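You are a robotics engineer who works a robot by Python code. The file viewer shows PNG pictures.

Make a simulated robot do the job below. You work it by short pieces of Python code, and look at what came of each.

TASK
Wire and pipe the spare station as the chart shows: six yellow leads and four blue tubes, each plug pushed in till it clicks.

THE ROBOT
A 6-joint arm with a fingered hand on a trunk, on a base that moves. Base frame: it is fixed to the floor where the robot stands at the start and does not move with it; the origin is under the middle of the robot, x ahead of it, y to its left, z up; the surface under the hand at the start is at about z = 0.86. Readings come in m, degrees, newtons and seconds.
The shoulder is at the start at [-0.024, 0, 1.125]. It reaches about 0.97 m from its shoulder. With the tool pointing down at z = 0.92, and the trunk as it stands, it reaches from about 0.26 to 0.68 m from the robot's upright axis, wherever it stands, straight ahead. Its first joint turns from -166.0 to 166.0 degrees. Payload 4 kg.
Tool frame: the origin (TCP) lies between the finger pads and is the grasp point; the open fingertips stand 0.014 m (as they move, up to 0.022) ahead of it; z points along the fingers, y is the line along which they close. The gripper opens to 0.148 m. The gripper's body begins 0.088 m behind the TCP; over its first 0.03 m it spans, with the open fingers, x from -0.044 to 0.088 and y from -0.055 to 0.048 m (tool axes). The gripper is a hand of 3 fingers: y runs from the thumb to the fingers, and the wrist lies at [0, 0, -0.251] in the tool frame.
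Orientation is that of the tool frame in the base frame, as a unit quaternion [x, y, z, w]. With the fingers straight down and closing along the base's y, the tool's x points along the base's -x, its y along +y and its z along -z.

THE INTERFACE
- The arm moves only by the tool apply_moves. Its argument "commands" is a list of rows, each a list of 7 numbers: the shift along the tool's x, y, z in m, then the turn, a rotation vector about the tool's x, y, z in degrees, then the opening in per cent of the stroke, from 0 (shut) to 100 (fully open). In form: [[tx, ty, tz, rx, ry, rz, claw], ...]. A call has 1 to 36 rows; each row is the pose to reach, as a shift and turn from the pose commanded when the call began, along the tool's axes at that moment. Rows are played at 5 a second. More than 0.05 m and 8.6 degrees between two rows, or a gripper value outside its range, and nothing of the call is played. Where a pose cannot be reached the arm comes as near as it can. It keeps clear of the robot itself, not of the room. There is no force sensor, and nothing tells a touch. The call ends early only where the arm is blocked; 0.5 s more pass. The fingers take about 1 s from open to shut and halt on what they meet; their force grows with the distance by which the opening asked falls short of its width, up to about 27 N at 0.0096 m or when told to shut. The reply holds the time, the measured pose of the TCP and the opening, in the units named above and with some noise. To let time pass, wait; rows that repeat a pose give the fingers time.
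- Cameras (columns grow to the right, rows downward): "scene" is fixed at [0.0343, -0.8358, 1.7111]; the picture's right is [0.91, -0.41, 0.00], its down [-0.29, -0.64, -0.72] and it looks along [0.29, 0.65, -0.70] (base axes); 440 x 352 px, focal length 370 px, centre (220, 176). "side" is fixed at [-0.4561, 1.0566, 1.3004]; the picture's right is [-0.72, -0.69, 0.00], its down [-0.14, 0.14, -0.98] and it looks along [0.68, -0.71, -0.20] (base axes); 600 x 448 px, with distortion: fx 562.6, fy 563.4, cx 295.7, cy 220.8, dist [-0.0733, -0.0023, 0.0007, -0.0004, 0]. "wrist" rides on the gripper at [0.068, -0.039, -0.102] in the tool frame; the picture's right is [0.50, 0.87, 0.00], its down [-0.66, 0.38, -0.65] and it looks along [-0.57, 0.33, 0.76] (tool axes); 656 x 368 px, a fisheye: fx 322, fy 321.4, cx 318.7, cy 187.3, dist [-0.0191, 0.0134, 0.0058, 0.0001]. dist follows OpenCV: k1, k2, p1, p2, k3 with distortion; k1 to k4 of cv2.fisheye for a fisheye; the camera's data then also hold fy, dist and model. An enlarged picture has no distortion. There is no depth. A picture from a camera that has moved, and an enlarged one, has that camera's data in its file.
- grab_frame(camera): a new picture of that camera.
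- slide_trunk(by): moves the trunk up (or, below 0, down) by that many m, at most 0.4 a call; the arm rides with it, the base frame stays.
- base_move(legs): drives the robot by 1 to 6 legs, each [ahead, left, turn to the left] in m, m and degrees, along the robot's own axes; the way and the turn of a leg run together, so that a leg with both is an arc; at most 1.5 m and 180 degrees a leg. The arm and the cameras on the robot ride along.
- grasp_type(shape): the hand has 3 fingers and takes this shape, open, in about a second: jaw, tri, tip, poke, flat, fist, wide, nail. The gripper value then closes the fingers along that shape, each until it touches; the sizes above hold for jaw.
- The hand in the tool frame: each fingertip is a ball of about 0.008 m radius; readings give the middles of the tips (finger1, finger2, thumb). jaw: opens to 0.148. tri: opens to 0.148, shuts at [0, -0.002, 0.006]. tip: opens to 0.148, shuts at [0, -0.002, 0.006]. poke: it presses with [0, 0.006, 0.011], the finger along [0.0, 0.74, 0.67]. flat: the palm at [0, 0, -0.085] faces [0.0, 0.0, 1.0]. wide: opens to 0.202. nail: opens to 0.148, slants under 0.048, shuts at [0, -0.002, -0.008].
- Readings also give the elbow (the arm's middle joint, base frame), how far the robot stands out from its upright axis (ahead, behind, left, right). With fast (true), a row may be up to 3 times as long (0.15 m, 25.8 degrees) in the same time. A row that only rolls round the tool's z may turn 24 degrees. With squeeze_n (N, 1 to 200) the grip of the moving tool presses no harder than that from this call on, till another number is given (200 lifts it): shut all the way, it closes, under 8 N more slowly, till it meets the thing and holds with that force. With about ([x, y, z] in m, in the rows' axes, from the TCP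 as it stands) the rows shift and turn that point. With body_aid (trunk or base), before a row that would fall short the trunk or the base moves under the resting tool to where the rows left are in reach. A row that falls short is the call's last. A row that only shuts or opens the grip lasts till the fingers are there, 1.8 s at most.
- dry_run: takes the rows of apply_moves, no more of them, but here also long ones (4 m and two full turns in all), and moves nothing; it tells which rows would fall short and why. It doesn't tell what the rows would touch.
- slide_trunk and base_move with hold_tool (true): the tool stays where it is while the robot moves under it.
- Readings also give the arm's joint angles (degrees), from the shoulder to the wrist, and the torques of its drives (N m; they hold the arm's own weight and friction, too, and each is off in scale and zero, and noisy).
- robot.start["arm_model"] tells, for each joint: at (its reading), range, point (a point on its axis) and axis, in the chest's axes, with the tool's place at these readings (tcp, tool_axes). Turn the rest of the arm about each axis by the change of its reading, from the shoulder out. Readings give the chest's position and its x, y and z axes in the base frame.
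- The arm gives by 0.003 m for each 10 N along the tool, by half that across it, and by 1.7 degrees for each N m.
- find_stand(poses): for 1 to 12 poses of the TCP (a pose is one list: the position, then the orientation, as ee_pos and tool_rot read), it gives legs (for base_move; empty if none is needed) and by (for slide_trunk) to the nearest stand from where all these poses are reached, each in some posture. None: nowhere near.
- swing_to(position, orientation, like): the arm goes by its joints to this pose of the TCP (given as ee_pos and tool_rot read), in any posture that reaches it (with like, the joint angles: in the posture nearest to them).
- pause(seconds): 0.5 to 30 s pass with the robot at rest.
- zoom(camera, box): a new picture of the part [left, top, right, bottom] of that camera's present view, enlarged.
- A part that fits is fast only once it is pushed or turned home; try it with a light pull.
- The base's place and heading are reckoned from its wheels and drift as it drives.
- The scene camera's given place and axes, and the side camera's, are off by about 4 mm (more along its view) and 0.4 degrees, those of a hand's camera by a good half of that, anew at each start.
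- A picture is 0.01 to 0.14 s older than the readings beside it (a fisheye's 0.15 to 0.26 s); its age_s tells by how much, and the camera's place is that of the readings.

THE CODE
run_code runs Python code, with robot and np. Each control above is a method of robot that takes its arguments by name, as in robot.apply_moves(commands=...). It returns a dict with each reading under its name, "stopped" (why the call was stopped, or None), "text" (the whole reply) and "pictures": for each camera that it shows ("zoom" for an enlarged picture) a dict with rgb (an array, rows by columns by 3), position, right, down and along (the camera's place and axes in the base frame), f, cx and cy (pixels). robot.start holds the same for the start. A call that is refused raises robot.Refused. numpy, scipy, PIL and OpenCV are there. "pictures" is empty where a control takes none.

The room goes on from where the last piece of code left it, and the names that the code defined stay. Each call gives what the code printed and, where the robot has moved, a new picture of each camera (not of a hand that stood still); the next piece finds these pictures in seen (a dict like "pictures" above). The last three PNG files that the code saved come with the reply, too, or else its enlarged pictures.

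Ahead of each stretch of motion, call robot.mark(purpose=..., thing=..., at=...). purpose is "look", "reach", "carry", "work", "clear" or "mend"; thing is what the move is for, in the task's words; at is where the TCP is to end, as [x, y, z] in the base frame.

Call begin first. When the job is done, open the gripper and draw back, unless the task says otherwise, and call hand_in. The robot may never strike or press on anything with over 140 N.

Request:
begin()

```text
The code runs in /workdir/runs/start0.
time_s: 0.0
ee_pos: [0.4093, -0.0136, 1.1187]
tool_rot: [0.0, 1.0, 0.0, 0.0]
finger_gap: 0.148
shape: jaw
fingertips: [[0.0716, 0.0412, 0.0063], [-0.0706, 0.0402, 0.005], [0.0, -0.0829, 0.0067]]
joint angles: [2.0, 3.1, 0.0, 105.2, 0.3, 64.0, -92.1]
joint torques: [-0.75, -12.73, -0.01, -7.13, 0.02, 0.11, 0.01]
elbow: [0.0823, -0.0041, 1.4864]
trunk travel left (down, up): [-0.275, 0.042]
robot x, y, heading: [-0.0011, 0.0024, -0.2]
stands out: [0.493, 0.278, 0.354, 0.26]
chest position: [-0.0543, -0.0008, 1.1285]
chest axes: [[0.9912, 0.0, -0.1322], [0.0, 1.0, 0.0], [0.1322, 0.0, 0.9912]]
at 0 s; pictures: scene, wrist, side
```

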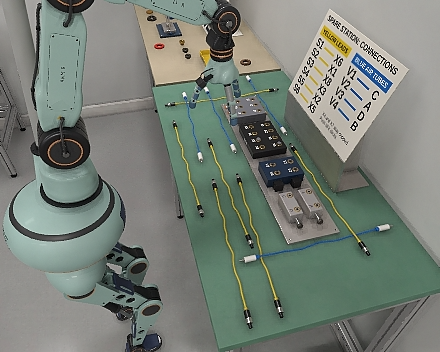

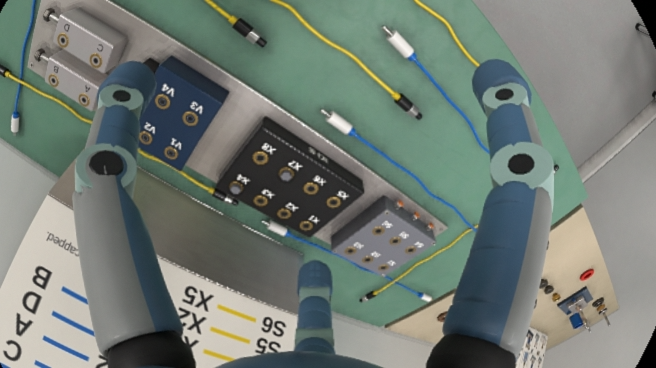

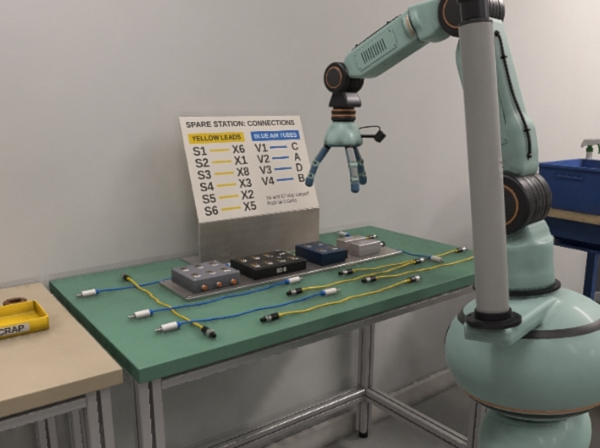

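```python
import json
from PIL import Image
print(robot.start.keys())
print(robot.start['arm_model'])
print(robot.start['text'])
def save(p,name):
    Image.fromarray(p['rgb']).save(name)
z=robot.zoom(camera='side',box=[170,105,330,235])
p=z['pictures']['zoom']; print({k:v for k,v in p.items() if k!='rgb'}, p['rgb'].shape)
save(p,'a.png')
z=robot.zoom(camera='scene',box=[215,85,345,255]);save(z['pictures']['zoom'],'b.png')
z=robot.zoom(camera='side',box=[150,215,400,325]);save(z['pictures']['zoom'],'c.png')
```

```text
dict_keys(['stopped', 'text', 'time_s', 'ee_pos', 'tool_rot', 'finger_gap', 'shape', 'fingertips', 'joint angles', 'joint torques', 'elbow', 'trunk travel left (down, up)', 'robot x, y, heading', 'stands out', 'chest position', 'chest axes', 'pictures', 'arm_model'])
{'at': [1.99, 3.15, 0.0, 105.24, 0.29, 64.0, -92.1], 'range': [[-164.0, 164.0], [-84.0, 118.0], [0.0, 0.0], [2.0, 147.0], [-164.0, 164.0], [-115.0, 115.0], [-172.0, 172.0]], 'point': [[0.03, 0.0, -0.1675], [0.03, 0.0, 0.0], [0.0362, -0.0002, 0.1122], [0.0885, -0.002, 0.3717], [0.2053, -0.0061, 0.3729], [0.4282, -0.0138, 0.2988], [0.4375, -0.0138, 0.2294]], 'axis': [[0.0, 0.0, -1.0], [0.0347, 0.9994, 0.0], [0.0, 0.0, 0.0], [0.0347, 0.9994, 0.0], [0.9484, -0.033, -0.3155], [0.0363, 0.9993, 0.0048], [0.1324, 0.0, -0.9912]], 'slides': [False, False, False, False, False, False, False], 'tcp': [0.4614, -0.0139, 0.0503], 'tool_axes': [[-0.9912, 0.0, -0.1324], [0.0, 1.0, -0.0001], [0.1324, 0.0, -0.9912]]}
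time_s: 0.0
ee_pos: [0.4093, -0.0136, 1.1187]
tool_rot: [0.0, 1.0, 0.0, 0.0]
finger_gap: 0.148
shape: jaw
fingertips: [[0.0716, 0.0412, 0.0063], [-0.0706, 0.0402, 0.005], [0.0, -0.0829, 0.0067]]
joint angles: [2.0, 3.1, 0.0, 105.2, 0.3, 64.0, -92.1]
joint torques: [-0.75, -12.73, -0.01, -7.13, 0.02, 0.11, 0.01]
elbow: [0.0823, -0.0041, 1.4864]
trunk travel left (down, up): [-0.275, 0.042]
robot x, y, heading: [-0.0011, 0.0024, -0.2]
stands out: [0.493, 0.278, 0.354, 0.26]
chest position: [-0.0543, -0.0008, 1.1285]
chest axes: [[0.9912, 0.0, -0.1322], [0.0, 1.0, 0.0], [0.1322, 0.0, 0.9912]]
{'position': array([-0.4561,  1.0566,  1.3004]), 'right': array([-0.7202, -0.6938,  0.    ]), 'down': array([-0.1381,  0.1433, -0.98  ]), 'along': array([ 0.6799, -0.7058, -0.199 ]), 'f': 1922.9, 'cx': 457.3, 'cy': 398.0, 'age_s': 0.054} (447, 600, 3)
at 0 s; pictures: a.png, b.png, c.png
```

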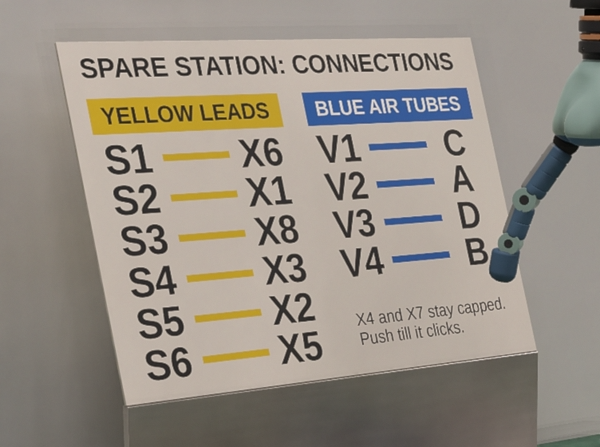

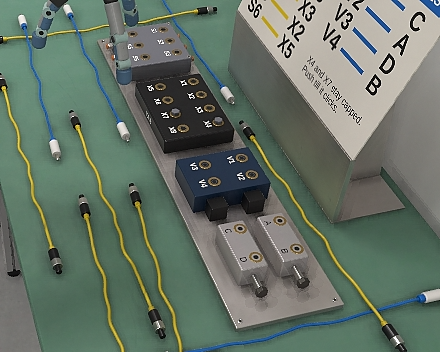

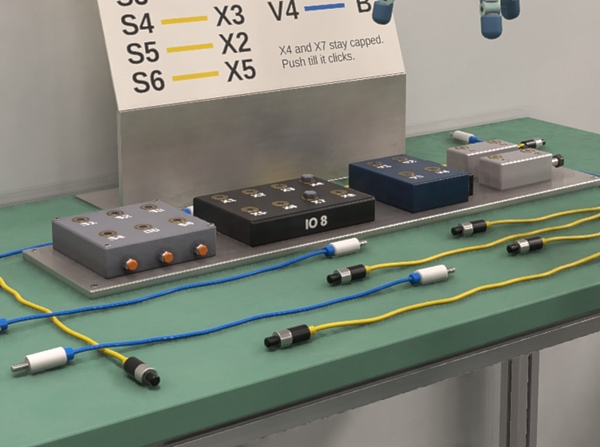

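```python
import cv2, time
from scipy.spatial.transform import Rotation as Rot
def zoomp(cam,box):
    return robot.zoom(camera=cam,box=[float(b) for b in box])['pictures']['zoom']
t=time.time()
p=zoomp('scene',[220,90,293,148]); print({k:v for k,v in p.items() if k!='rgb'}, p['rgb'].shape); save(p,'a.png')
print(time.time()-t)
p=zoomp('scene',[150,60,440,340]); print({k:v for k,v in p.items() if k!='rgb'}, p['rgb'].shape); save(p,'b.png')
p=zoomp('wrist',[200,100,450,290]); print({k:v for k,v in p.items() if k!='rgb'}, p['rgb'].shape); save(p,'c.png')
for c,p in robot.start['pictures'].items(): print(c,{k:v for k,v in p.items() if k!='rgb'})
import os; print(os.listdir('.'))
```

```text
{'position': array([ 0.0343, -0.8358,  1.7111]), 'right': array([ 0.9121, -0.41  ,  0.    ]), 'down': array([-0.2858, -0.6357, -0.7171]), 'along': array([ 0.294,  0.654, -0.697]), 'f': 2229.2, 'cx': 0.0, 'cy': 519.6, 'age_s': 0.05} (352, 440, 3)
1.0679020881652832
{'position': array([ 0.0343, -0.8358,  1.7111]), 'right': array([ 0.9121, -0.41  ,  0.    ]), 'down': array([-0.2858, -0.6357, -0.7171]), 'along': array([ 0.294,  0.654, -0.697]), 'f': 464.9, 'cx': 163.4, 'cy': 145.8, 'age_s': 0.05} (352, 440, 3)
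{'position': array([ 0.3414, -0.053 ,  1.2206]), 'right': array([-0.5005,  0.8657, -0.0012]), 'down': array([0.6545, 0.3795, 0.6539]), 'along': array([ 0.5666,  0.3265, -0.7566]), 'f': 768.8, 'cx': 309.3, 'cy': 306.2, 'age_s': 0.231} (656, 656, 3)
scene {'position': array([ 0.0343, -0.8358,  1.7111]), 'right': array([ 0.9121, -0.41  ,  0.    ]), 'down': array([-0.2858, -0.6357, -0.7171]), 'along': array([ 0.294,  0.654, -0.697]), 'f': 369.8, 'cx': 220.0, 'cy': 176.0, 'age_s': 0.05}
wrist {'position': array([ 0.3414, -0.053 ,  1.2206]), 'right': array([-0.5005,  0.8657, -0.0012]), 'down': array([0.6545, 0.3795, 0.6539]), 'along': array([ 0.5666,  0.3265, -0.7566]), 'f': 322.0, 'cx': 318.7, 'cy': 187.3, 'fy': 321.4, 'dist': array([-0.0191,  0.0134,  0.0058,  0.0001]), 'model': 'fisheye', 'age_s': 0.231}
side {'position': array([-0.4561,  1.0566,  1.3004]), 'right': array([-0.7202, -0.6938,  0.    ]), 'down': array([-0.1381,  0.1433, -0.98  ]), 'along': array([ 0.6799, -0.7058, -0.199 ]), 'f': 562.6, 'cx': 295.7, 'cy': 220.8, 'fy': 563.4, 'dist': array([-0.0733, -0.0023,  0.0007, -0.0004,  0.    ]), 'model': 'radial', 'age_s': 0.054}
['now.json', '.link', '.new', 'a.png', '.mark', 'c.png', '.shown', 'printed.txt', 'pics', 'b.png']
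at 0 s; pictures: a.png, b.png, c.png
```

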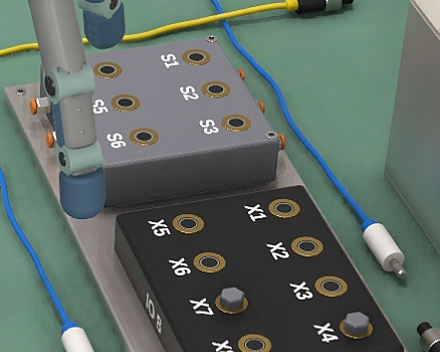

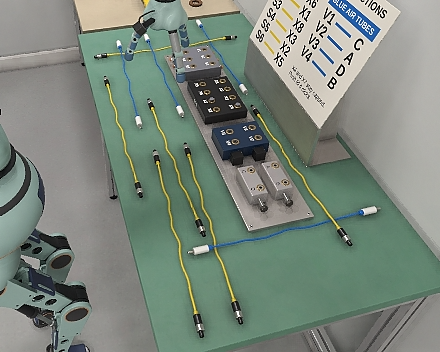

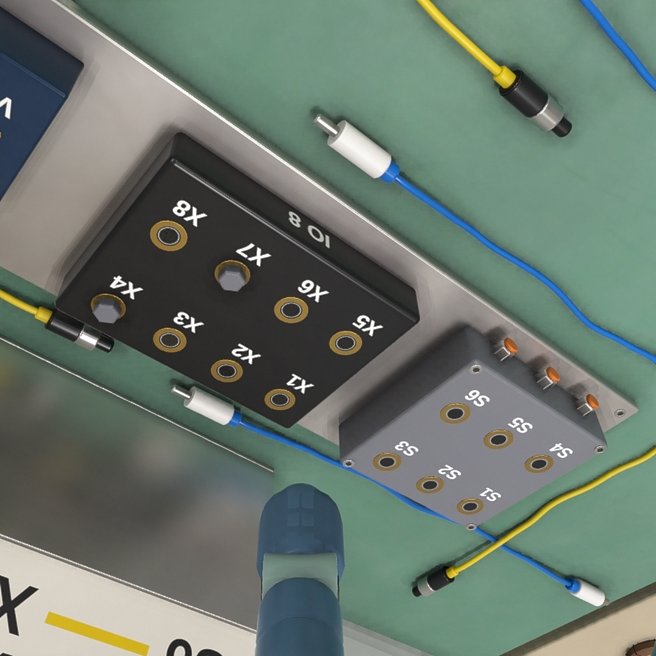

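```python
lib = r'''
import numpy as np, cv2, time
from PIL import Image
from scipy.spatial.transform import Rotation as Rot
def save(p,name):
    Image.fromarray(p['rgb'] if isinstance(p,dict) else p).save(name)
def camR(p):
    R=np.stack([p['right'],p['down'],p['along']],1).astype(float)
    u,s,vt=np.linalg.svd(R); return u@vt
def proj(p,P):
    P=np.asarray(P,float); sh=P.shape[:-1]; P=P.reshape(-1,3)
    c=(P-np.asarray(p['position']))@camR(p)
    f=p['f']; fy=p.get('fy',f); m=p.get('model')
    if m=='fisheye':
        r=np.hypot(c[:,0],c[:,1]); th=np.arctan2(r,c[:,2]); k=p['dist']
        td=th*(1+k[0]*th**2+k[1]*th**4+k[2]*th**6+k[3]*th**8); s=td/np.maximum(r,1e-9)
        x=c[:,0]*s; y=c[:,1]*s
    else:
        x=c[:,0]/c[:,2]; y=c[:,1]/c[:,2]
        if m=='radial':
            k=p['dist']; r2=x*x+y*y; d=1+k[0]*r2+k[1]*r2**2+k[4]*r2**3
            x,y=x*d+2*k[2]*x*y+k[3]*(r2+2*x*x), y*d+k[2]*(r2+2*y*y)+2*k[3]*x*y
    return np.stack([f*x+p['cx'],fy*y+p['cy']],1).reshape(sh+(2,))
def ray(p,uv):
    u,v=uv; f=p['f']; fy=p.get('fy',f); m=p.get('model')
    x=(u-p['cx'])/f; y=(v-p['cy'])/fy
    if m=='fisheye':
        td=np.hypot(x,y); th=td; k=p['dist']
        for i in range(20): th=td/(1+k[0]*th**2+k[1]*th**4+k[2]*th**6+k[3]*th**8)
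        d=np.array([np.sin(th)*x/max(td,1e-9),np.sin(th)*y/max(td,1e-9),np.cos(th)])
    else:
        if m=='radial':
            x,y=cv2.undistortPoints(np.array([[[x,y]]],float),np.eye(3),np.array(p['dist'],float))[0,0]
        d=np.array([x,y,1.]); d/=np.linalg.norm(d)
    return np.asarray(p['position'],float), camR(p)@d
def onz(p,uv,z):
    o,d=ray(p,uv); return o+d*(z-o[2])/d[2]
def tri(*obs):
    A=np.zeros((3,3)); b=np.zeros(3); rs=[ray(p,uv) for p,uv in obs]
    for o,d in rs:
        M=np.eye(3)-np.outer(d,d); A+=M; b+=M@o
    X=np.linalg.solve(A,b)
    return X,[round(float(np.linalg.norm(np.cross(X-o,d)))*1000,2) for o,d in rs]
def ortho(ps,z,xr,yr,res):
    # rows: x decreasing (up = +x), columns: y decreasing (left = +y)
    xs=np.arange(xr[1],xr[0],-res); ys=np.arange(yr[1],yr[0],-res)
    X,Y=np.meshgrid(xs,ys,indexing='ij'); P=np.stack([X,Y,np.full_like(X,z)],-1)
    out=np.zeros(X.shape+(3,),np.uint8)
    for p in ps:
        uv=proj(p,P).astype(np.float32); h,w=p['rgb'].shape[:2]
        m=(uv[...,0]>1)&(uv[...,0]<w-2)&(uv[...,1]>1)&(uv[...,1]<h-2)
        im=cv2.remap(p['rgb'],uv[...,0],uv[...,1],cv2.INTER_CUBIC); out[m]=im[m]
    return out
def grid(im,xr,yr,res,step=0.05):
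    im=im.copy()
    for x in np.arange(np.ceil(xr[0]/step)*step,xr[1],step):
        r=int(round((xr[1]-x)/res)); cv2.line(im,(0,r),(12,r),(255,0,0),1); cv2.putText(im,'%.2f'%x,(14,r+4),0,0.4,(255,255,255),1)
    for y in np.arange(np.ceil(yr[0]/step)*step,yr[1],step):
        c=int(round((yr[1]-y)/res)); cv2.line(im,(c,0),(c,12),(255,0,0),1); cv2.putText(im,'%.2f'%y,(c-16,24),0,0.4,(255,255,255),1)
    return im
'''
open('lib.py','w').write(lib); exec(lib)
def tiles(cam,box,w,h):
    out=[]
    nx=int(np.ceil((box[2]-box[0])/(w*0.95))); ny=int(np.ceil((box[3]-box[1])/(h*0.95)))
    for j in range(ny):
        for i in range(nx):
            l=box[0]+(box[2]-box[0]-w)*i/max(nx-1,1); t=box[1]+(box[3]-box[1]-h)*j/max(ny-1,1)
            out.append(zoomp(cam,[l,t,l+w,t+h]))
    return out
t=time.time()
sc0=tiles('scene',[150,70,420,345],90,72)
print(len(sc0),time.time()-t)
xr=(0.2,0.8); yr=(-0.6,0.5)
im=grid(ortho(sc0,0.867,xr,yr,0.0007),xr,yr,0.0007); save(im,'a.png')
```

```text
20 9.688529253005981
at 0 s; pictures: a.png
```

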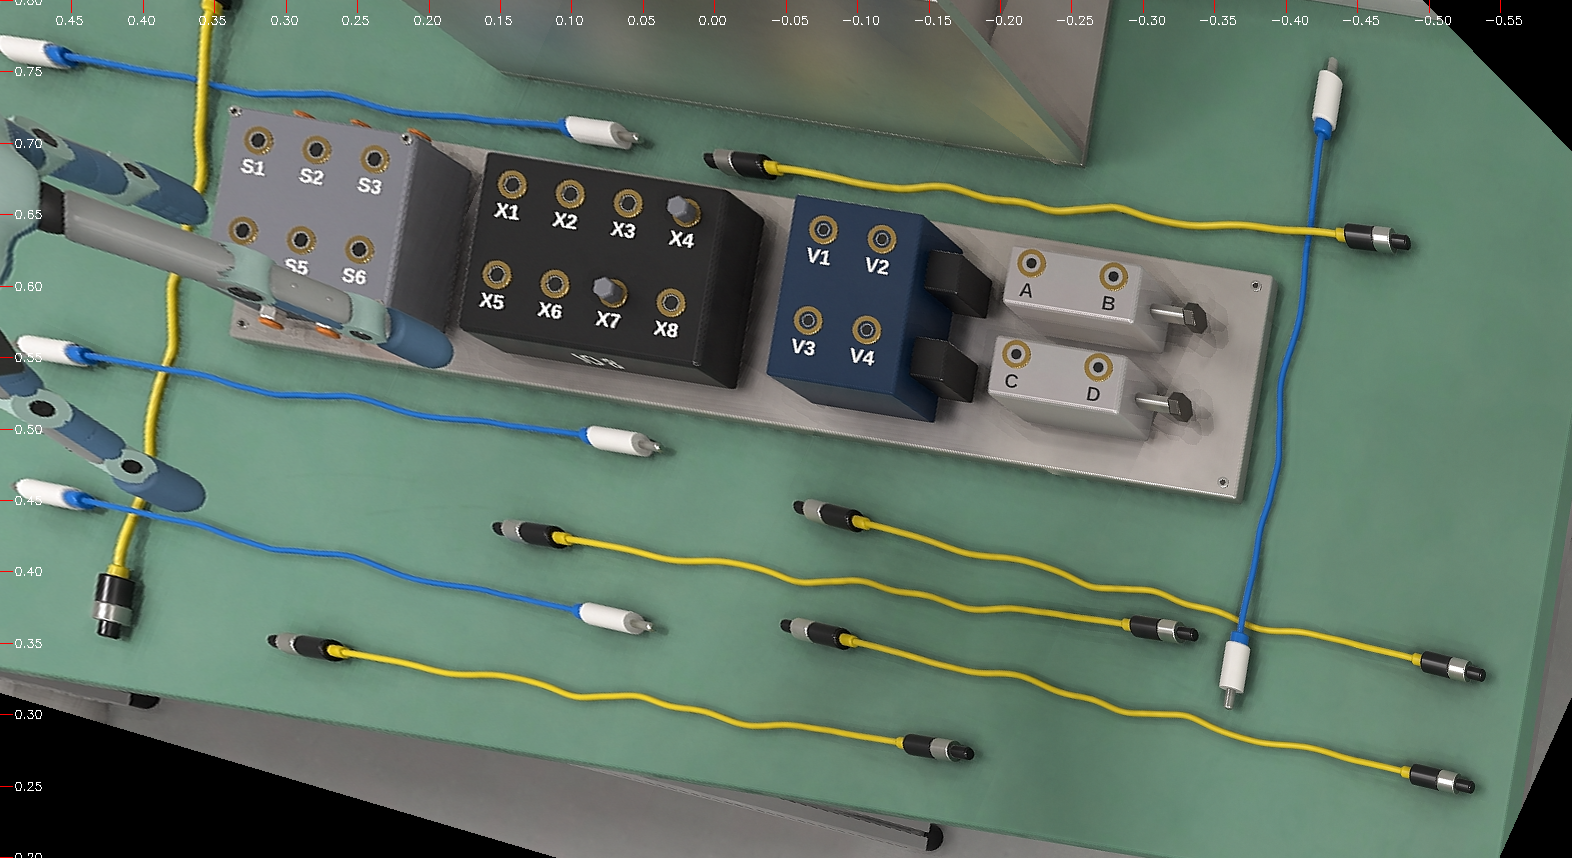

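```python
h1=zoomp('side',[290,85,410,205]); save(h1,'a.png')
w1=zoomp('wrist',[375,70,445,140]); save(w1,'b.png')
w2=zoomp('wrist',[305,90,375,160]); save(w2,'c.png')
for p in (h1,w1,w2): print(p['f'],p['cx'],p['cy'],p['rgb'].shape,p['position'],p['along'])
try:
    import mujoco; print('mujoco')
except Exception as e: print(e)
```

```text
2078.0 97.6 505.0 (447, 600, 3) [-0.4561  1.0566  1.3004] [ 0.6799 -0.7058 -0.199 ]
2447.2 -424.9 1009.0 (656, 656, 3) [ 0.3414 -0.053   1.2206] [ 0.5666  0.3265 -0.7566]
2447.2 157.8 819.3 (656, 656, 3) [ 0.3414 -0.053   1.2206] [ 0.5666  0.3265 -0.7566]
mujoco
at 0 s; pictures: a.png, b.png, c.png
```

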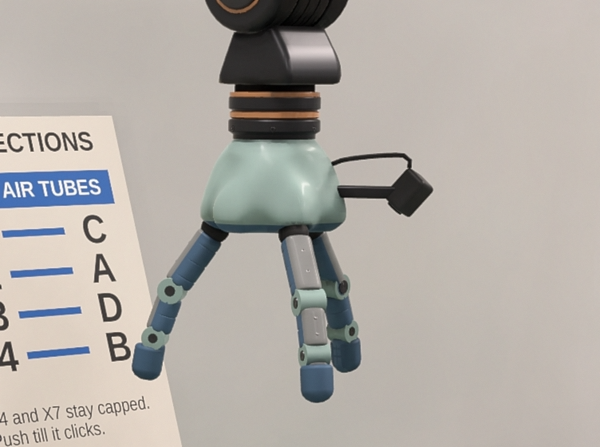

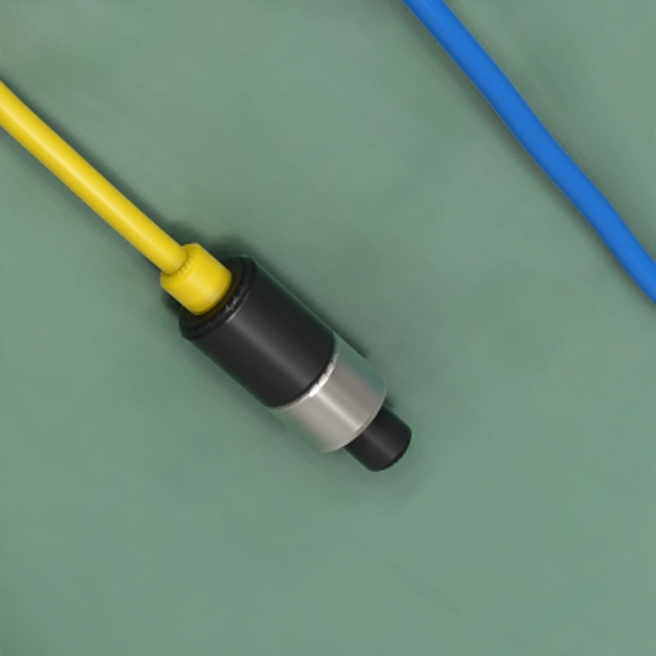

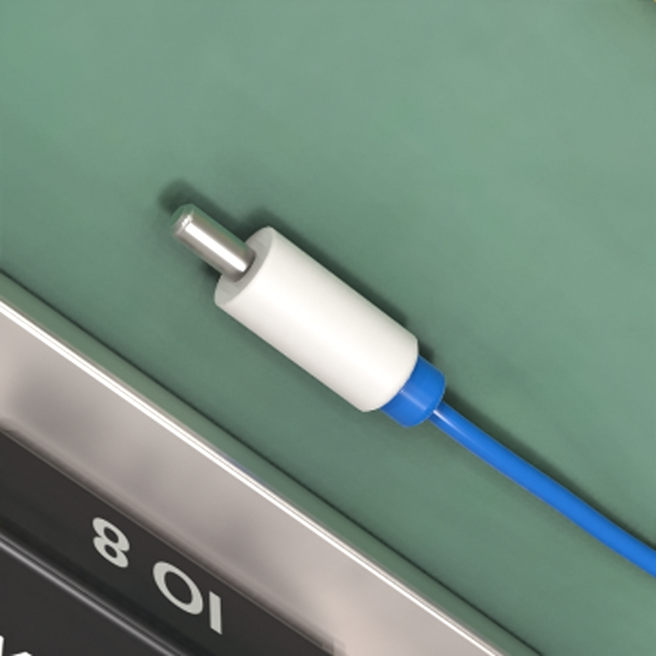

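```python
S={}
S['s_S']=zoomp('scene',[220,88,293,146]); S['s_X']=zoomp('scene',[232,112,305,170]); S['s_V']=zoomp('scene',[245,148,318,206]); S['s_C']=zoomp('scene',[262,180,335,238])
W={}
W['S']=zoomp('wrist',[325,185,440,290]); W['X']=zoomp('wrist',[215,120,365,250]); W['V']=zoomp('wrist',[120,55,235,175]); W['C']=zoomp('wrist',[25,5,135,115])
D={}
D['S']=zoomp('side',[155,240,255,314]); D['X']=zoomp('side',[220,225,320,299]); D['V']=zoomp('side',[290,210,390,284])
def mont(ims,ncol):
    h=max(i.shape[0] for i in ims); w=max(i.shape[1] for i in ims); n=len(ims); nr=(n+ncol-1)//ncol
    out=np.zeros((h*nr,w*ncol,3),np.uint8)
    for k,i in enumerate(ims): out[(k//ncol)*h:(k//ncol)*h+i.shape[0],(k%ncol)*w:(k%ncol)*w+i.shape[1]]=i
    return out
save(mont([p['rgb'] for p in S.values()],2),'a.png'); save(mont([p['rgb'] for p in W.values()],2),'b.png'); save(mont([p['rgb'] for p in D.values()],2),'c.png')
```

```text
at 0 s; pictures: a.png, b.png, c.png
```

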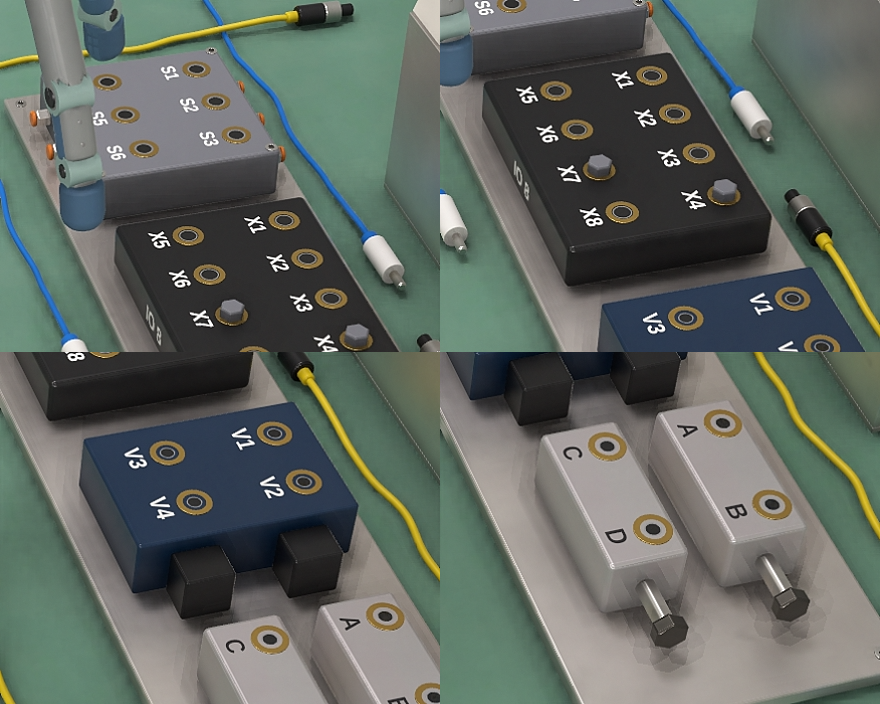

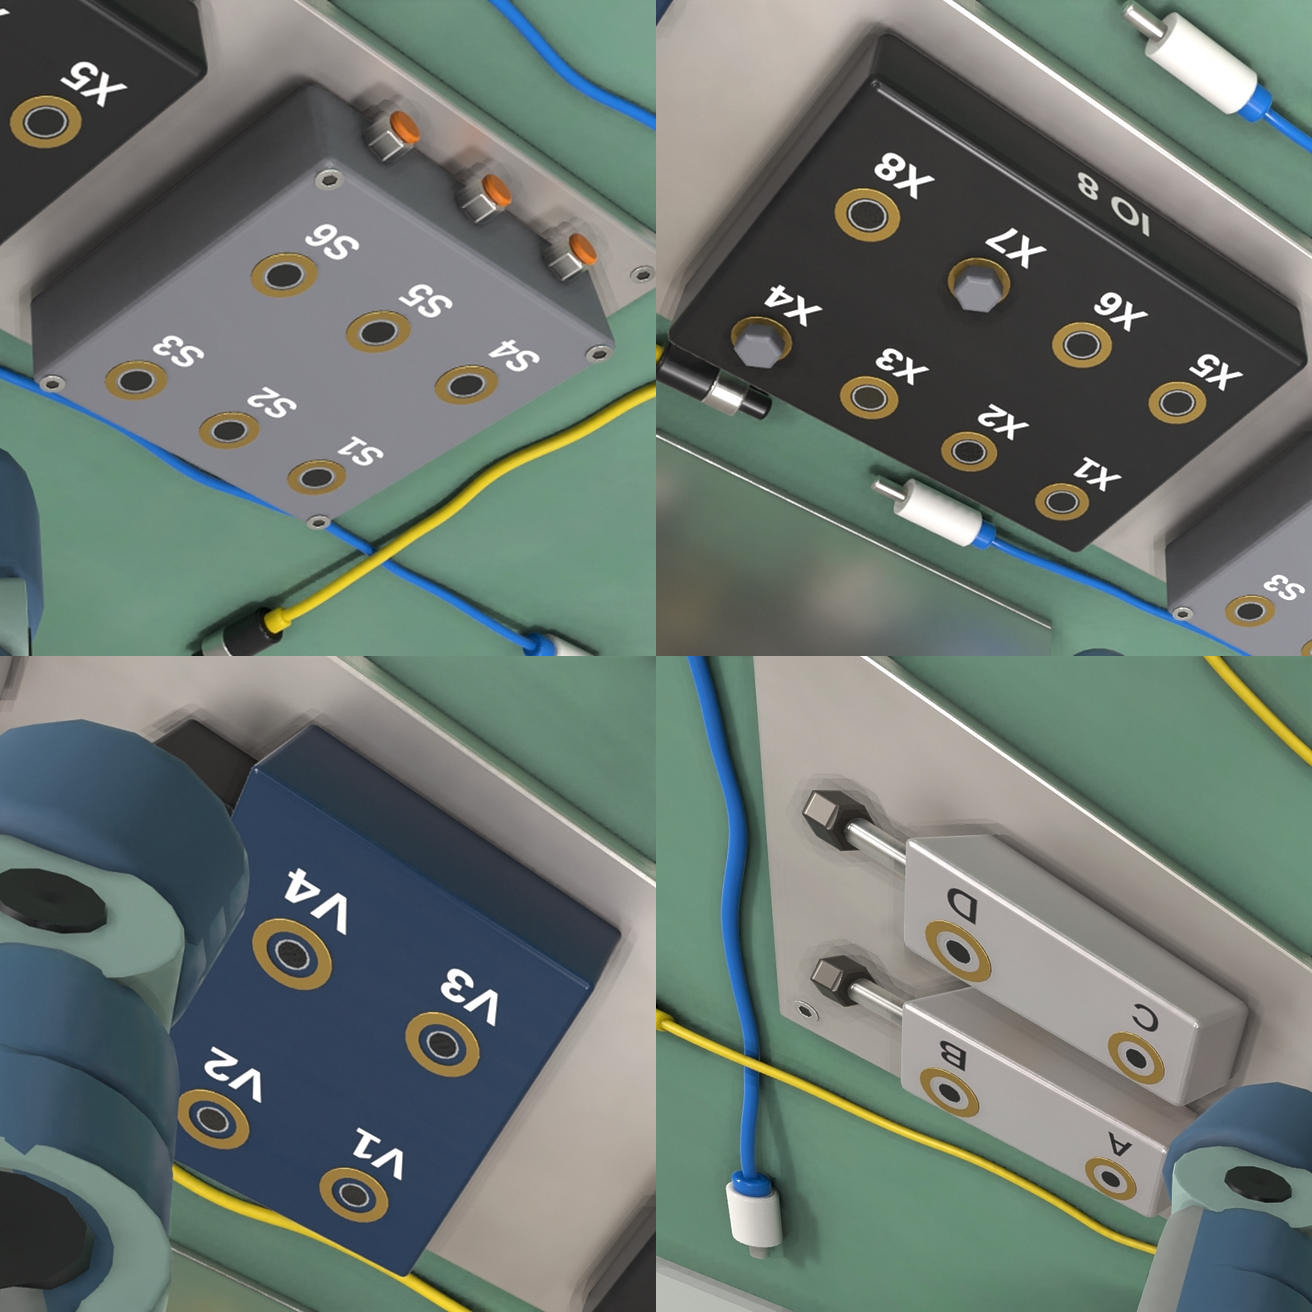

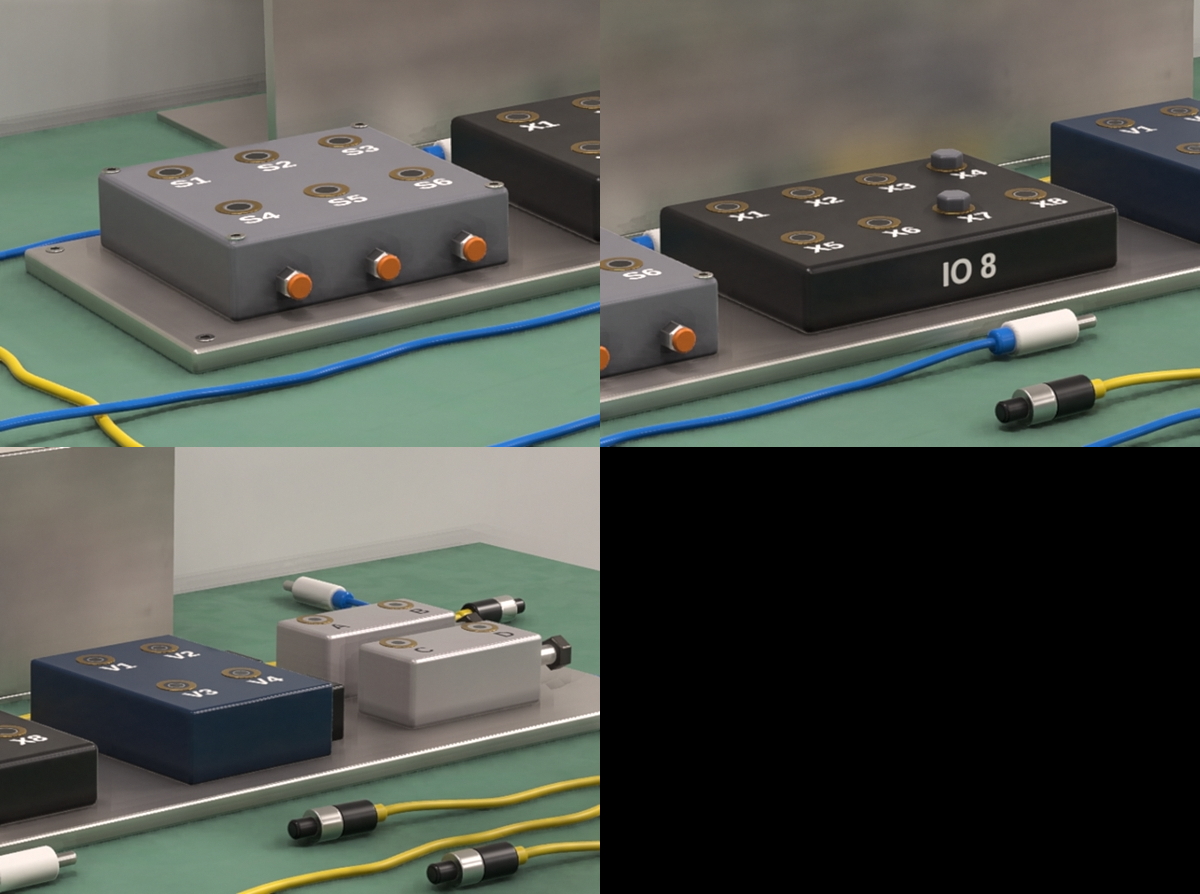

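```python
obs0={
's':{'S1':('s_S',196,70),'S2':('s_S',215,102),'S3':('s_S',236,135),'S4':('s_S',107,82),'S5':('s_S',125,115),'S6':('s_S',144,149),
'X1':('s_X',651-440,76),'X2':('s_X',674-440,114),'X3':('s_X',698-440,154),'X5':('s_X',555-440,91),'X6':('s_X',577-440,130),'X8':('s_X',622-440,212),
'V1':('s_V',274,433-352),'V2':('s_V',303,481-352),'V3':('s_V',167,453-352),'V4':('s_V',194,502-352),
'A':('s_C',723-440,423-352),'B':('s_C',771-440,504-352),'C':('s_C',607-440,446-352),'D':('s_C',652-440,528-352)},
'w':{'S1':('S',316,477),'S2':('S',229,431),'S3':('S',136,380),'S4':('S',466,385),'S5':('S',378,331),'S6':('S',284,275),
'X1':('X',1062-656,502),'X2':('X',969-656,452),'X3':('X',868-656,397),'X5':('X',1177-656,402),'X6':('X',1081-656,344),'X8':('X',867-656,214),
'V1':('V',354,1195-656),'V2':('V',213,1119-656),'V3':('V',442,1044-656),'V4':('V',292,954-656),
'A':('C',1110-656,1179-656),'B':('C',950-656,1093-656),'C':('C',1136-656,1058-656),'D':('C',958-656,951-656)},
'd':{'S1':('S',171,173),'S2':('S',257,157),'S3':('S',341,141),'S4':('S',239,207),'S5':('S',326,190),'S6':('S',411,174),
'X1':('X',727-600,206),'X2':('X',802-600,193),'X3':('X',876-600,179),'X5':('X',802-600,237),'X6':('X',879-600,222),'X8':('X',1025-600,194),
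'V1':('V',95,660-447),'V2':('V',160,648-447),'V3':('V',176,685-447),'V4':('V',241,673-447),
'A':('V',314,620-447),'B':('V',395,604-447),'C':('V',397,642-447),'D':('V',479,626-447)}}
PS={'s':S,'w':W,'d':D}
sock={}
for n in obs0['s']:
    X,r=tri(*[(PS[c][obs0[c][n][0]],obs0[c][n][1:]) for c in 'swd']); sock[n]=X; print(n,X.round(4),r)
lib2=r'''
def rect(p,C,half=0.014,res=0.0001):
    g=np.arange(-half,half+res/2,res); X,Y=np.meshgrid(C[0]-g,C[1]-g,indexing='ij')
    uv=proj(p,np.stack([X,Y,np.full_like(X,C[2])],-1)).astype(np.float32)
    return cv2.remap(p['rgb'],uv[...,0],uv[...,1],cv2.INTER_CUBIC)
'''
exec(lib2)
rows=[]
for c in 'swd':
    for n in ['S1','S6','X1','X8','V1','V4','A','D']:
        p=PS[c][obs0[c][n][0]]; C=onz(p,obs0[c][n][1:],sock[n][2]); rows.append(rect(p,C,0.012,0.00012))
save(mont(rows,8),'a.png')
```

```text
S1 [0.6819 0.277  0.9012] [6.09, 3.05, 3.82]
S2 [0.6754 0.2377 0.9015] [6.2, 3.27, 3.71]
S3 [0.6689 0.1979 0.9018] [5.74, 2.87, 3.63]
S4 [0.6208 0.287  0.9015] [5.67, 2.82, 3.64]
S5 [0.6145 0.2477 0.9014] [5.72, 2.72, 3.89]
S6 [0.6083 0.2082 0.9014] [5.63, 2.76, 3.65]
X1 [0.6546 0.1095 0.8982] [6.22, 3.1, 4.1]
X2 [0.6483 0.0702 0.898 ] [6.15, 3.27, 3.9]
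X3 [0.6417 0.0304 0.8983] [6.11, 3.26, 3.97]
X5 [0.5935 0.1194 0.898 ] [5.94, 3.02, 4.04]
X6 [0.5873 0.0797 0.898 ] [5.8, 2.9, 3.97]
X8 [0.5745 0.0011 0.8983] [5.62, 2.99, 3.8]
V1 [ 0.6194 -0.107   0.9047] [5.65, 3.25, 3.48]
V2 [ 0.6125 -0.1464  0.9051] [5.48, 3.21, 3.26]
V3 [ 0.5583 -0.0974  0.9047] [5.7, 3.09, 3.63]
V4 [ 0.5519 -0.1367  0.9048] [5.59, 3.19, 3.41]
A [ 0.5969 -0.2469  0.9049] [5.62, 3.32, 3.45]
B [ 0.5875 -0.3015  0.9054] [5.89, 3.21, 3.52]
C [ 0.5357 -0.2369  0.9052] [5.69, 3.03, 3.67]
D [ 0.5264 -0.2916  0.9057] [5.58, 3.07, 3.42]
at 0 s; pictures: a.png
```

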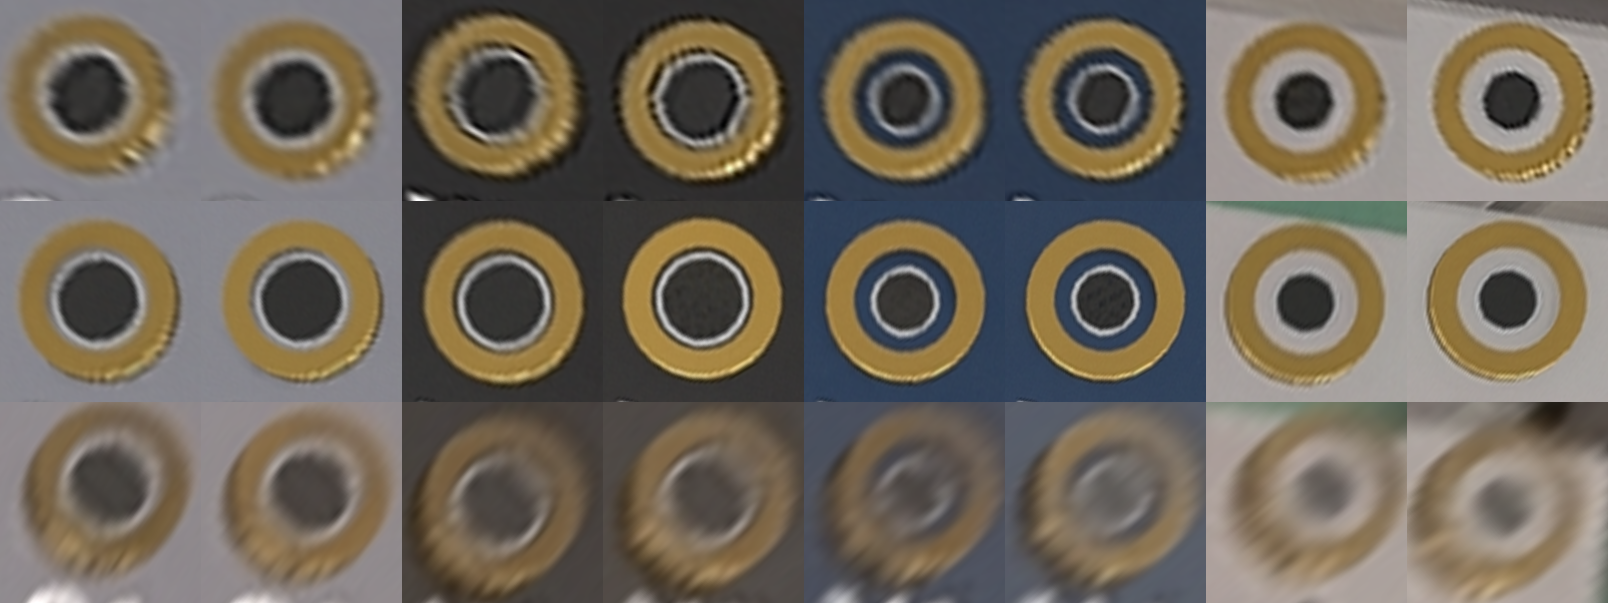

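```python
from scipy.optimize import least_squares
lib3=r'''
def ringfit(p,C,search=0.004,res=0.0001,ro=0.0095,ri=0.0062):
    half=ro+0.002+search
    im=rect(p,C,half,res).astype(np.float32)
    g=(im[...,0]*0.6+im[...,1]*0.4-im[...,2])
    n=int(round((ro+0.002)/res)); yy,xx=np.mgrid[-n:n+1,-n:n+1]; r=np.hypot(xx,yy)*res
    T=cv2.GaussianBlur(((r<ro)&(r>ri)).astype(np.float32),(0,0),2)
    M=cv2.matchTemplate(g,T,cv2.TM_CCOEFF_NORMED); i,j=np.unravel_index(M.argmax(),M.shape); sc=float(M[i,j])
    def sub(a,b,c): return 0.5*(a-c)/(a-2*b+c) if (a-2*b+c)<0 else 0
    di=sub(M[i-1,j],M[i,j],M[i+1,j]) if 0<i<M.shape[0]-1 else 0
    dj=sub(M[i,j-1],M[i,j],M[i,j+1]) if 0<j<M.shape[1]-1 else 0
    return np.array([C[0]+half-(i+di+n)*res,C[1]+half-(j+dj+n)*res,C[2]]),sc
def adj(p,d):
    # d: 6-vector, shift and turn in the camera's own axes
    R=camR(p); q=dict(p); q['position']=np.asarray(p['position'])+R@d[:3]; R2=R@Rot.from_rotvec(d[3:]).as_matrix()
    q['right'],q['down'],q['along']=R2[:,0],R2[:,1],R2[:,2]; return q
'''
exec(lib3)
OBS=[] # (cam, picture-without-rgb, name, uv, sigma in m)
def strip(p): return {k:v for k,v in p.items() if k!='rgb'}
for c in 'swd':
    for n in obs0[c]:
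        p=PS[c][obs0[c][n][0]]; C=onz(p,obs0[c][n][1:],sock[n][2]); C2,sc=ringfit(p,C)
        OBS.append((c,strip(p),n,proj(p,C2),{'s':0.0002,'w':0.00012,'d':0.0003}[c]))
names=list(sock)
box={n:(n[0] if n[0] in 'SXV' else 'C') for n in names}
def unpack(x):
    d={'s':x[0:6],'d':x[6:12],'w':x[12:18]}; zs=dict(zip('SXVC',x[18:22]))
    P={n:np.array([x[22+2*i],x[23+2*i],zs[box[n]]]) for i,n in enumerate(names)}
    return d,P
def res(x):
    d,P=unpack(x); r=[]
    for c,p,n,uv,s in OBS:
        q=adj(p,d[c]); dist=np.linalg.norm(P[n]-q['position'])
        r+=list((proj(q,P[n])-uv)/p['f']*dist/s)
    for c,k in (('s',1),('d',1),('w',0.55)):
        r+=list(d[c][:3]/(np.array([0.003,0.003,0.006])*k))+list(d[c][3:]/(np.radians(0.3)*k))
    return np.array(r)
x0=np.r_[np.zeros(18),0.9015,0.898,0.905,0.905,np.array([sock[n][:2] for n in names]).ravel()]
o=least_squares(res,x0,x_scale=1e-3); dc,P=unpack(o.x); print(np.sqrt(np.mean(o.fun**2)))
for c in dc: print(c,(dc[c][:3]*1000).round(1),np.degrees(dc[c][3:]).round(2))
th=np.arctan2(*(P['S1']-P['S3']+P['X1']-P['X3']+P['X5']-P['X8']+P['S4']-P['S6'])[[0,1]]); print(np.degrees(th))
eu=np.array([np.cos(th),-np.sin(th),0]); ev=np.array([np.sin(th),np.cos(th),0])
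for n in names: print(n,P[n].round(4),((P[n]-P['X5'])@eu*1000).round(1),((P[n]-P['X5'])@ev*1000).round(1))
# plugs
w1a=adj(w1,dc['w']); w2a=adj(w2,dc['w'])
print('blue nose',tri((w2a,(184,220)),(adj(D['X'],dc['d']),(1094-600,320)),(adj(S['s_X'],dc['s']),(461-440,247))))
print('yellow nose',tri((w1a,(392,450)),(adj(D['X'],dc['d']),(1003-600,413))))
```

```text
0.21959927920929745
s [ 2.2  0.8 -2.1] [ 0.19  0.19 -0.18]
d [ 0.7 -0.4  1.8] [-0.04  0.07 -0.08]
w [ 0.9 -0.   0. ] [ 0.01 -0.02  0.14]
9.219708043651941
S1 [0.6837 0.2757 0.9033] 62.1 169.7
S2 [0.6774 0.2363 0.9033] 62.1 129.8
S3 [0.671  0.1969 0.9033] 62.1 89.9
S4 [0.6225 0.2855 0.9033] 0.1 169.6
S5 [0.6161 0.2462 0.9033] 0.1 129.8
S6 [0.6097 0.2068 0.9033] 0.1 89.9
X1 [0.6564 0.1082 0.8994] 62.0 0.0
X2 [0.6501 0.0688 0.8994] 62.0 -39.9
X3 [0.6437 0.0294 0.8994] 62.0 -79.8
X5 [0.5953 0.1181 0.8994] 0.0 0.0
X6 [0.5889 0.0787 0.8994] -0.0 -39.9
X8 [ 0.5761 -0.      0.8994] -0.0 -119.7
V1 [ 0.6213 -0.1084  0.9055] 62.0 -219.4
V2 [ 0.6149 -0.1478  0.9055] 62.0 -259.4
V3 [ 0.5601 -0.0984  0.9055] -0.0 -219.4
V4 [ 0.5537 -0.1379  0.9055] -0.0 -259.3
A [ 0.5985 -0.2485  0.9055] 61.9 -361.4
B [ 0.5895 -0.3037  0.9055] 61.9 -417.3
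C [ 0.5373 -0.2385  0.9055] -0.1 -361.2
D [ 0.5283 -0.2937  0.9055] -0.1 -417.2
blue nose (array([0.49506291, 0.04153342, 0.86752146]), [0.28, 0.9, 0.84])
yellow nose (array([0.43834858, 0.15422853, 0.86640609]), [0.56, 0.56])
at 0 s; pictures: none, as the robot has not moved
```

```python
GRID={'S1':(62,170),'S2':(62,130),'S3':(62,90),'S4':(0,170),'S5':(0,130),'S6':(0,90),'X1':(62,0),'X2':(62,-40),'X3':(62,-80),'X4':(62,-120),'X5':(0,0),'X6':(0,-40),'X7':(0,-80),'X8':(0,-120),
'V1':(62,-220),'V2':(62,-260),'V3':(0,-220),'V4':(0,-260),'A':(62,-362),'B':(62,-418),'C':(0,-362),'D':(0,-418)}
DZ={'S':0.004,'X':0.0,'V':0.006,'A':0.006,'B':0.006,'C':0.006,'D':0.006}
def station(s):
    eu=np.array([np.cos(s[3]),-np.sin(s[3]),0]); ev=np.array([np.sin(s[3]),np.cos(s[3]),0])
    return {n:s[:3]+eu*g[0]/1000+ev*g[1]/1000+[0,0,DZ[n[0]]] for n,g in GRID.items()}
def res(x):
    d={'s':x[0:6],'d':x[6:12],'w':x[12:18]}; P=station(x[18:22]); r=[]
    for c,p,n,uv,s in OBS:
        q=adj(p,d[c]); dist=np.linalg.norm(P[n]-q['position'])
        r+=list((proj(q,P[n])-uv)/p['f']*dist/s)
    for c,k in (('s',1),('d',1),('w',0.55)):
        r+=list(d[c][:3]/(np.array([0.003,0.003,0.006])*k))+list(d[c][3:]/(np.radians(0.3)*k))
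    return np.array(r)
o=least_squares(res,np.r_[np.zeros(18),P['X5'],th],x_scale=1e-3); x=o.x; print(np.sqrt(np.mean(o.fun**2)))
dc={'s':x[0:6],'d':x[6:12],'w':x[12:18]}; ST=x[18:22]; P=station(ST); print(ST,np.degrees(ST[3]))
for c in dc: print(c,(dc[c][:3]*1000).round(1),np.degrees(dc[c][3:]).round(2))
w1a=adj(w1,dc['w']); w2a=adj(w2,dc['w'])
print('blue nose',tri((w2a,(184,220)),(adj(D['X'],dc['d']),(1094-600,320)),(adj(S['s_X'],dc['s']),(461-440,247))))
print('yellow nose',tri((w1a,(392,450)),(adj(D['X'],dc['d']),(1003-600,413))))
# plug outlines: plane through the axis facing the camera
def axisview(p,A,B,half=0.04,res=0.0001):
    A=np.array(A);B=np.array(B); a=(B-A)/np.linalg.norm(B-A); v=A-p['position']; s=np.cross(v,a); s/=np.linalg.norm(s)
    g=np.arange(-0.01,0.065,res); h=np.arange(-0.015,0.015,res); G,H=np.meshgrid(g,h)
    uv=proj(p,A+G[...,None]*a+H[...,None]*s).astype(np.float32); im=cv2.remap(p['rgb'],uv[...,0],uv[...,1],cv2.INTER_CUBIC)
    for k in range(0,750,50): cv2.line(im,(k,0),(k,10),(255,0,0),1)
    for k in range(0,300,50): cv2.line(im,(0,k),(10,k),(255,0,0),1)
    return im
a=axisview(w1a,onz(w1a,(392,450),0.866),onz(w1a,(180,262),0.866)); b=axisview(w2a,onz(w2a,(184,220),0.866),onz(w2a,(432,403),0.866))
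save(mont([a,b],1),'a.png')
```

```text
0.32434705554220583
[0.59483316 0.11900823 0.89916974 0.16138853] 9.246881689845834
s [ 3.   2.7 -2.2] [ 0.28  0.12 -0.16]
d [-0.2 -0.6 -1.5] [-0.05  0.1  -0.06]
w [ 1.1  0.2 -0.8] [0.06 0.08 0.2 ]
blue nose (array([0.49443483, 0.04224898, 0.86723282]), [0.23, 0.91, 0.91])
yellow nose (array([0.43751841, 0.15531275, 0.86620595]), [0.54, 0.54])
at 0 s; pictures: a.png
```

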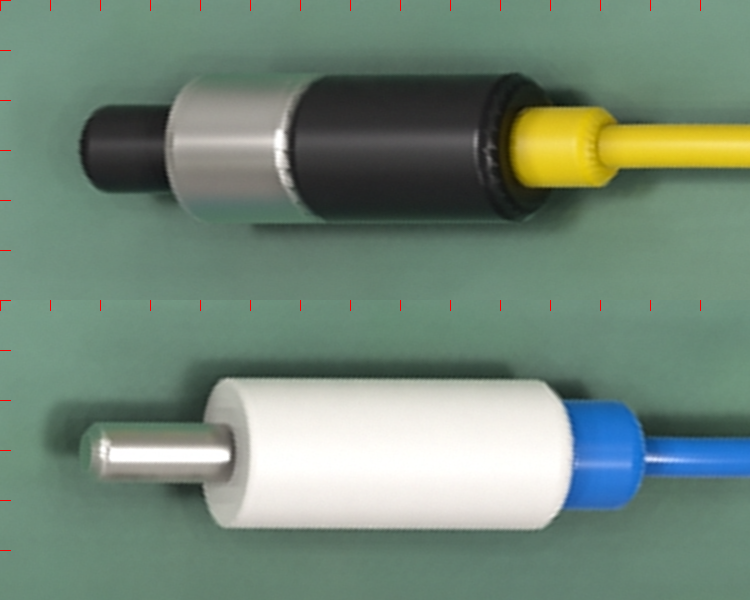

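```python
def pose(r): return np.array(r['ee_pos'],float),Rot.from_quat(r['tool_rot']).as_matrix()
p0,R0=pose(robot.start)
tips=np.array(robot.start['fingertips']); TW=p0+tips@R0.T
def circ(p,X,r,im=None,col=(255,0,0)):
    im=p['rgb'].copy() if im is None else im
    v=X-p['position']; v/=np.linalg.norm(v); a=np.cross(v,[0.1,0.2,1]); a/=np.linalg.norm(a); b=np.cross(v,a)
    t=np.linspace(0,2*np.pi,60)[:,None]; uv=proj(p,X+r*(np.cos(t)*a+np.sin(t)*b))
    cv2.polylines(im,[np.round(uv*16).astype(np.int32)],True,col,1,cv2.LINE_AA,4); return im
h1=zoomp('side',[295,125,395,200]); ha=adj(h1,dc['d']); im=None
for X in TW: im=circ(ha,X,0.008,im)
h2=zoomp('scene',[185,50,260,115]); hb=adj(h2,dc['s']); im2=None
for X in TW: im2=circ(hb,X,0.008,im2)
save(mont([cv2.resize(im,None,fx=1.5,fy=1.5),cv2.resize(im2,None,fx=1.9,fy=1.9)],2),'a.png')
wp=adj(robot.grab_frame(camera='wrist')['pictures']['wrist'],dc['w']); im=None
for X in TW: im=circ(wp,X,0.008,im)
save(cv2.resize(im,None,fx=2,fy=2),'b.png')
```

```text
at 0 s; pictures: a.png, b.png
```

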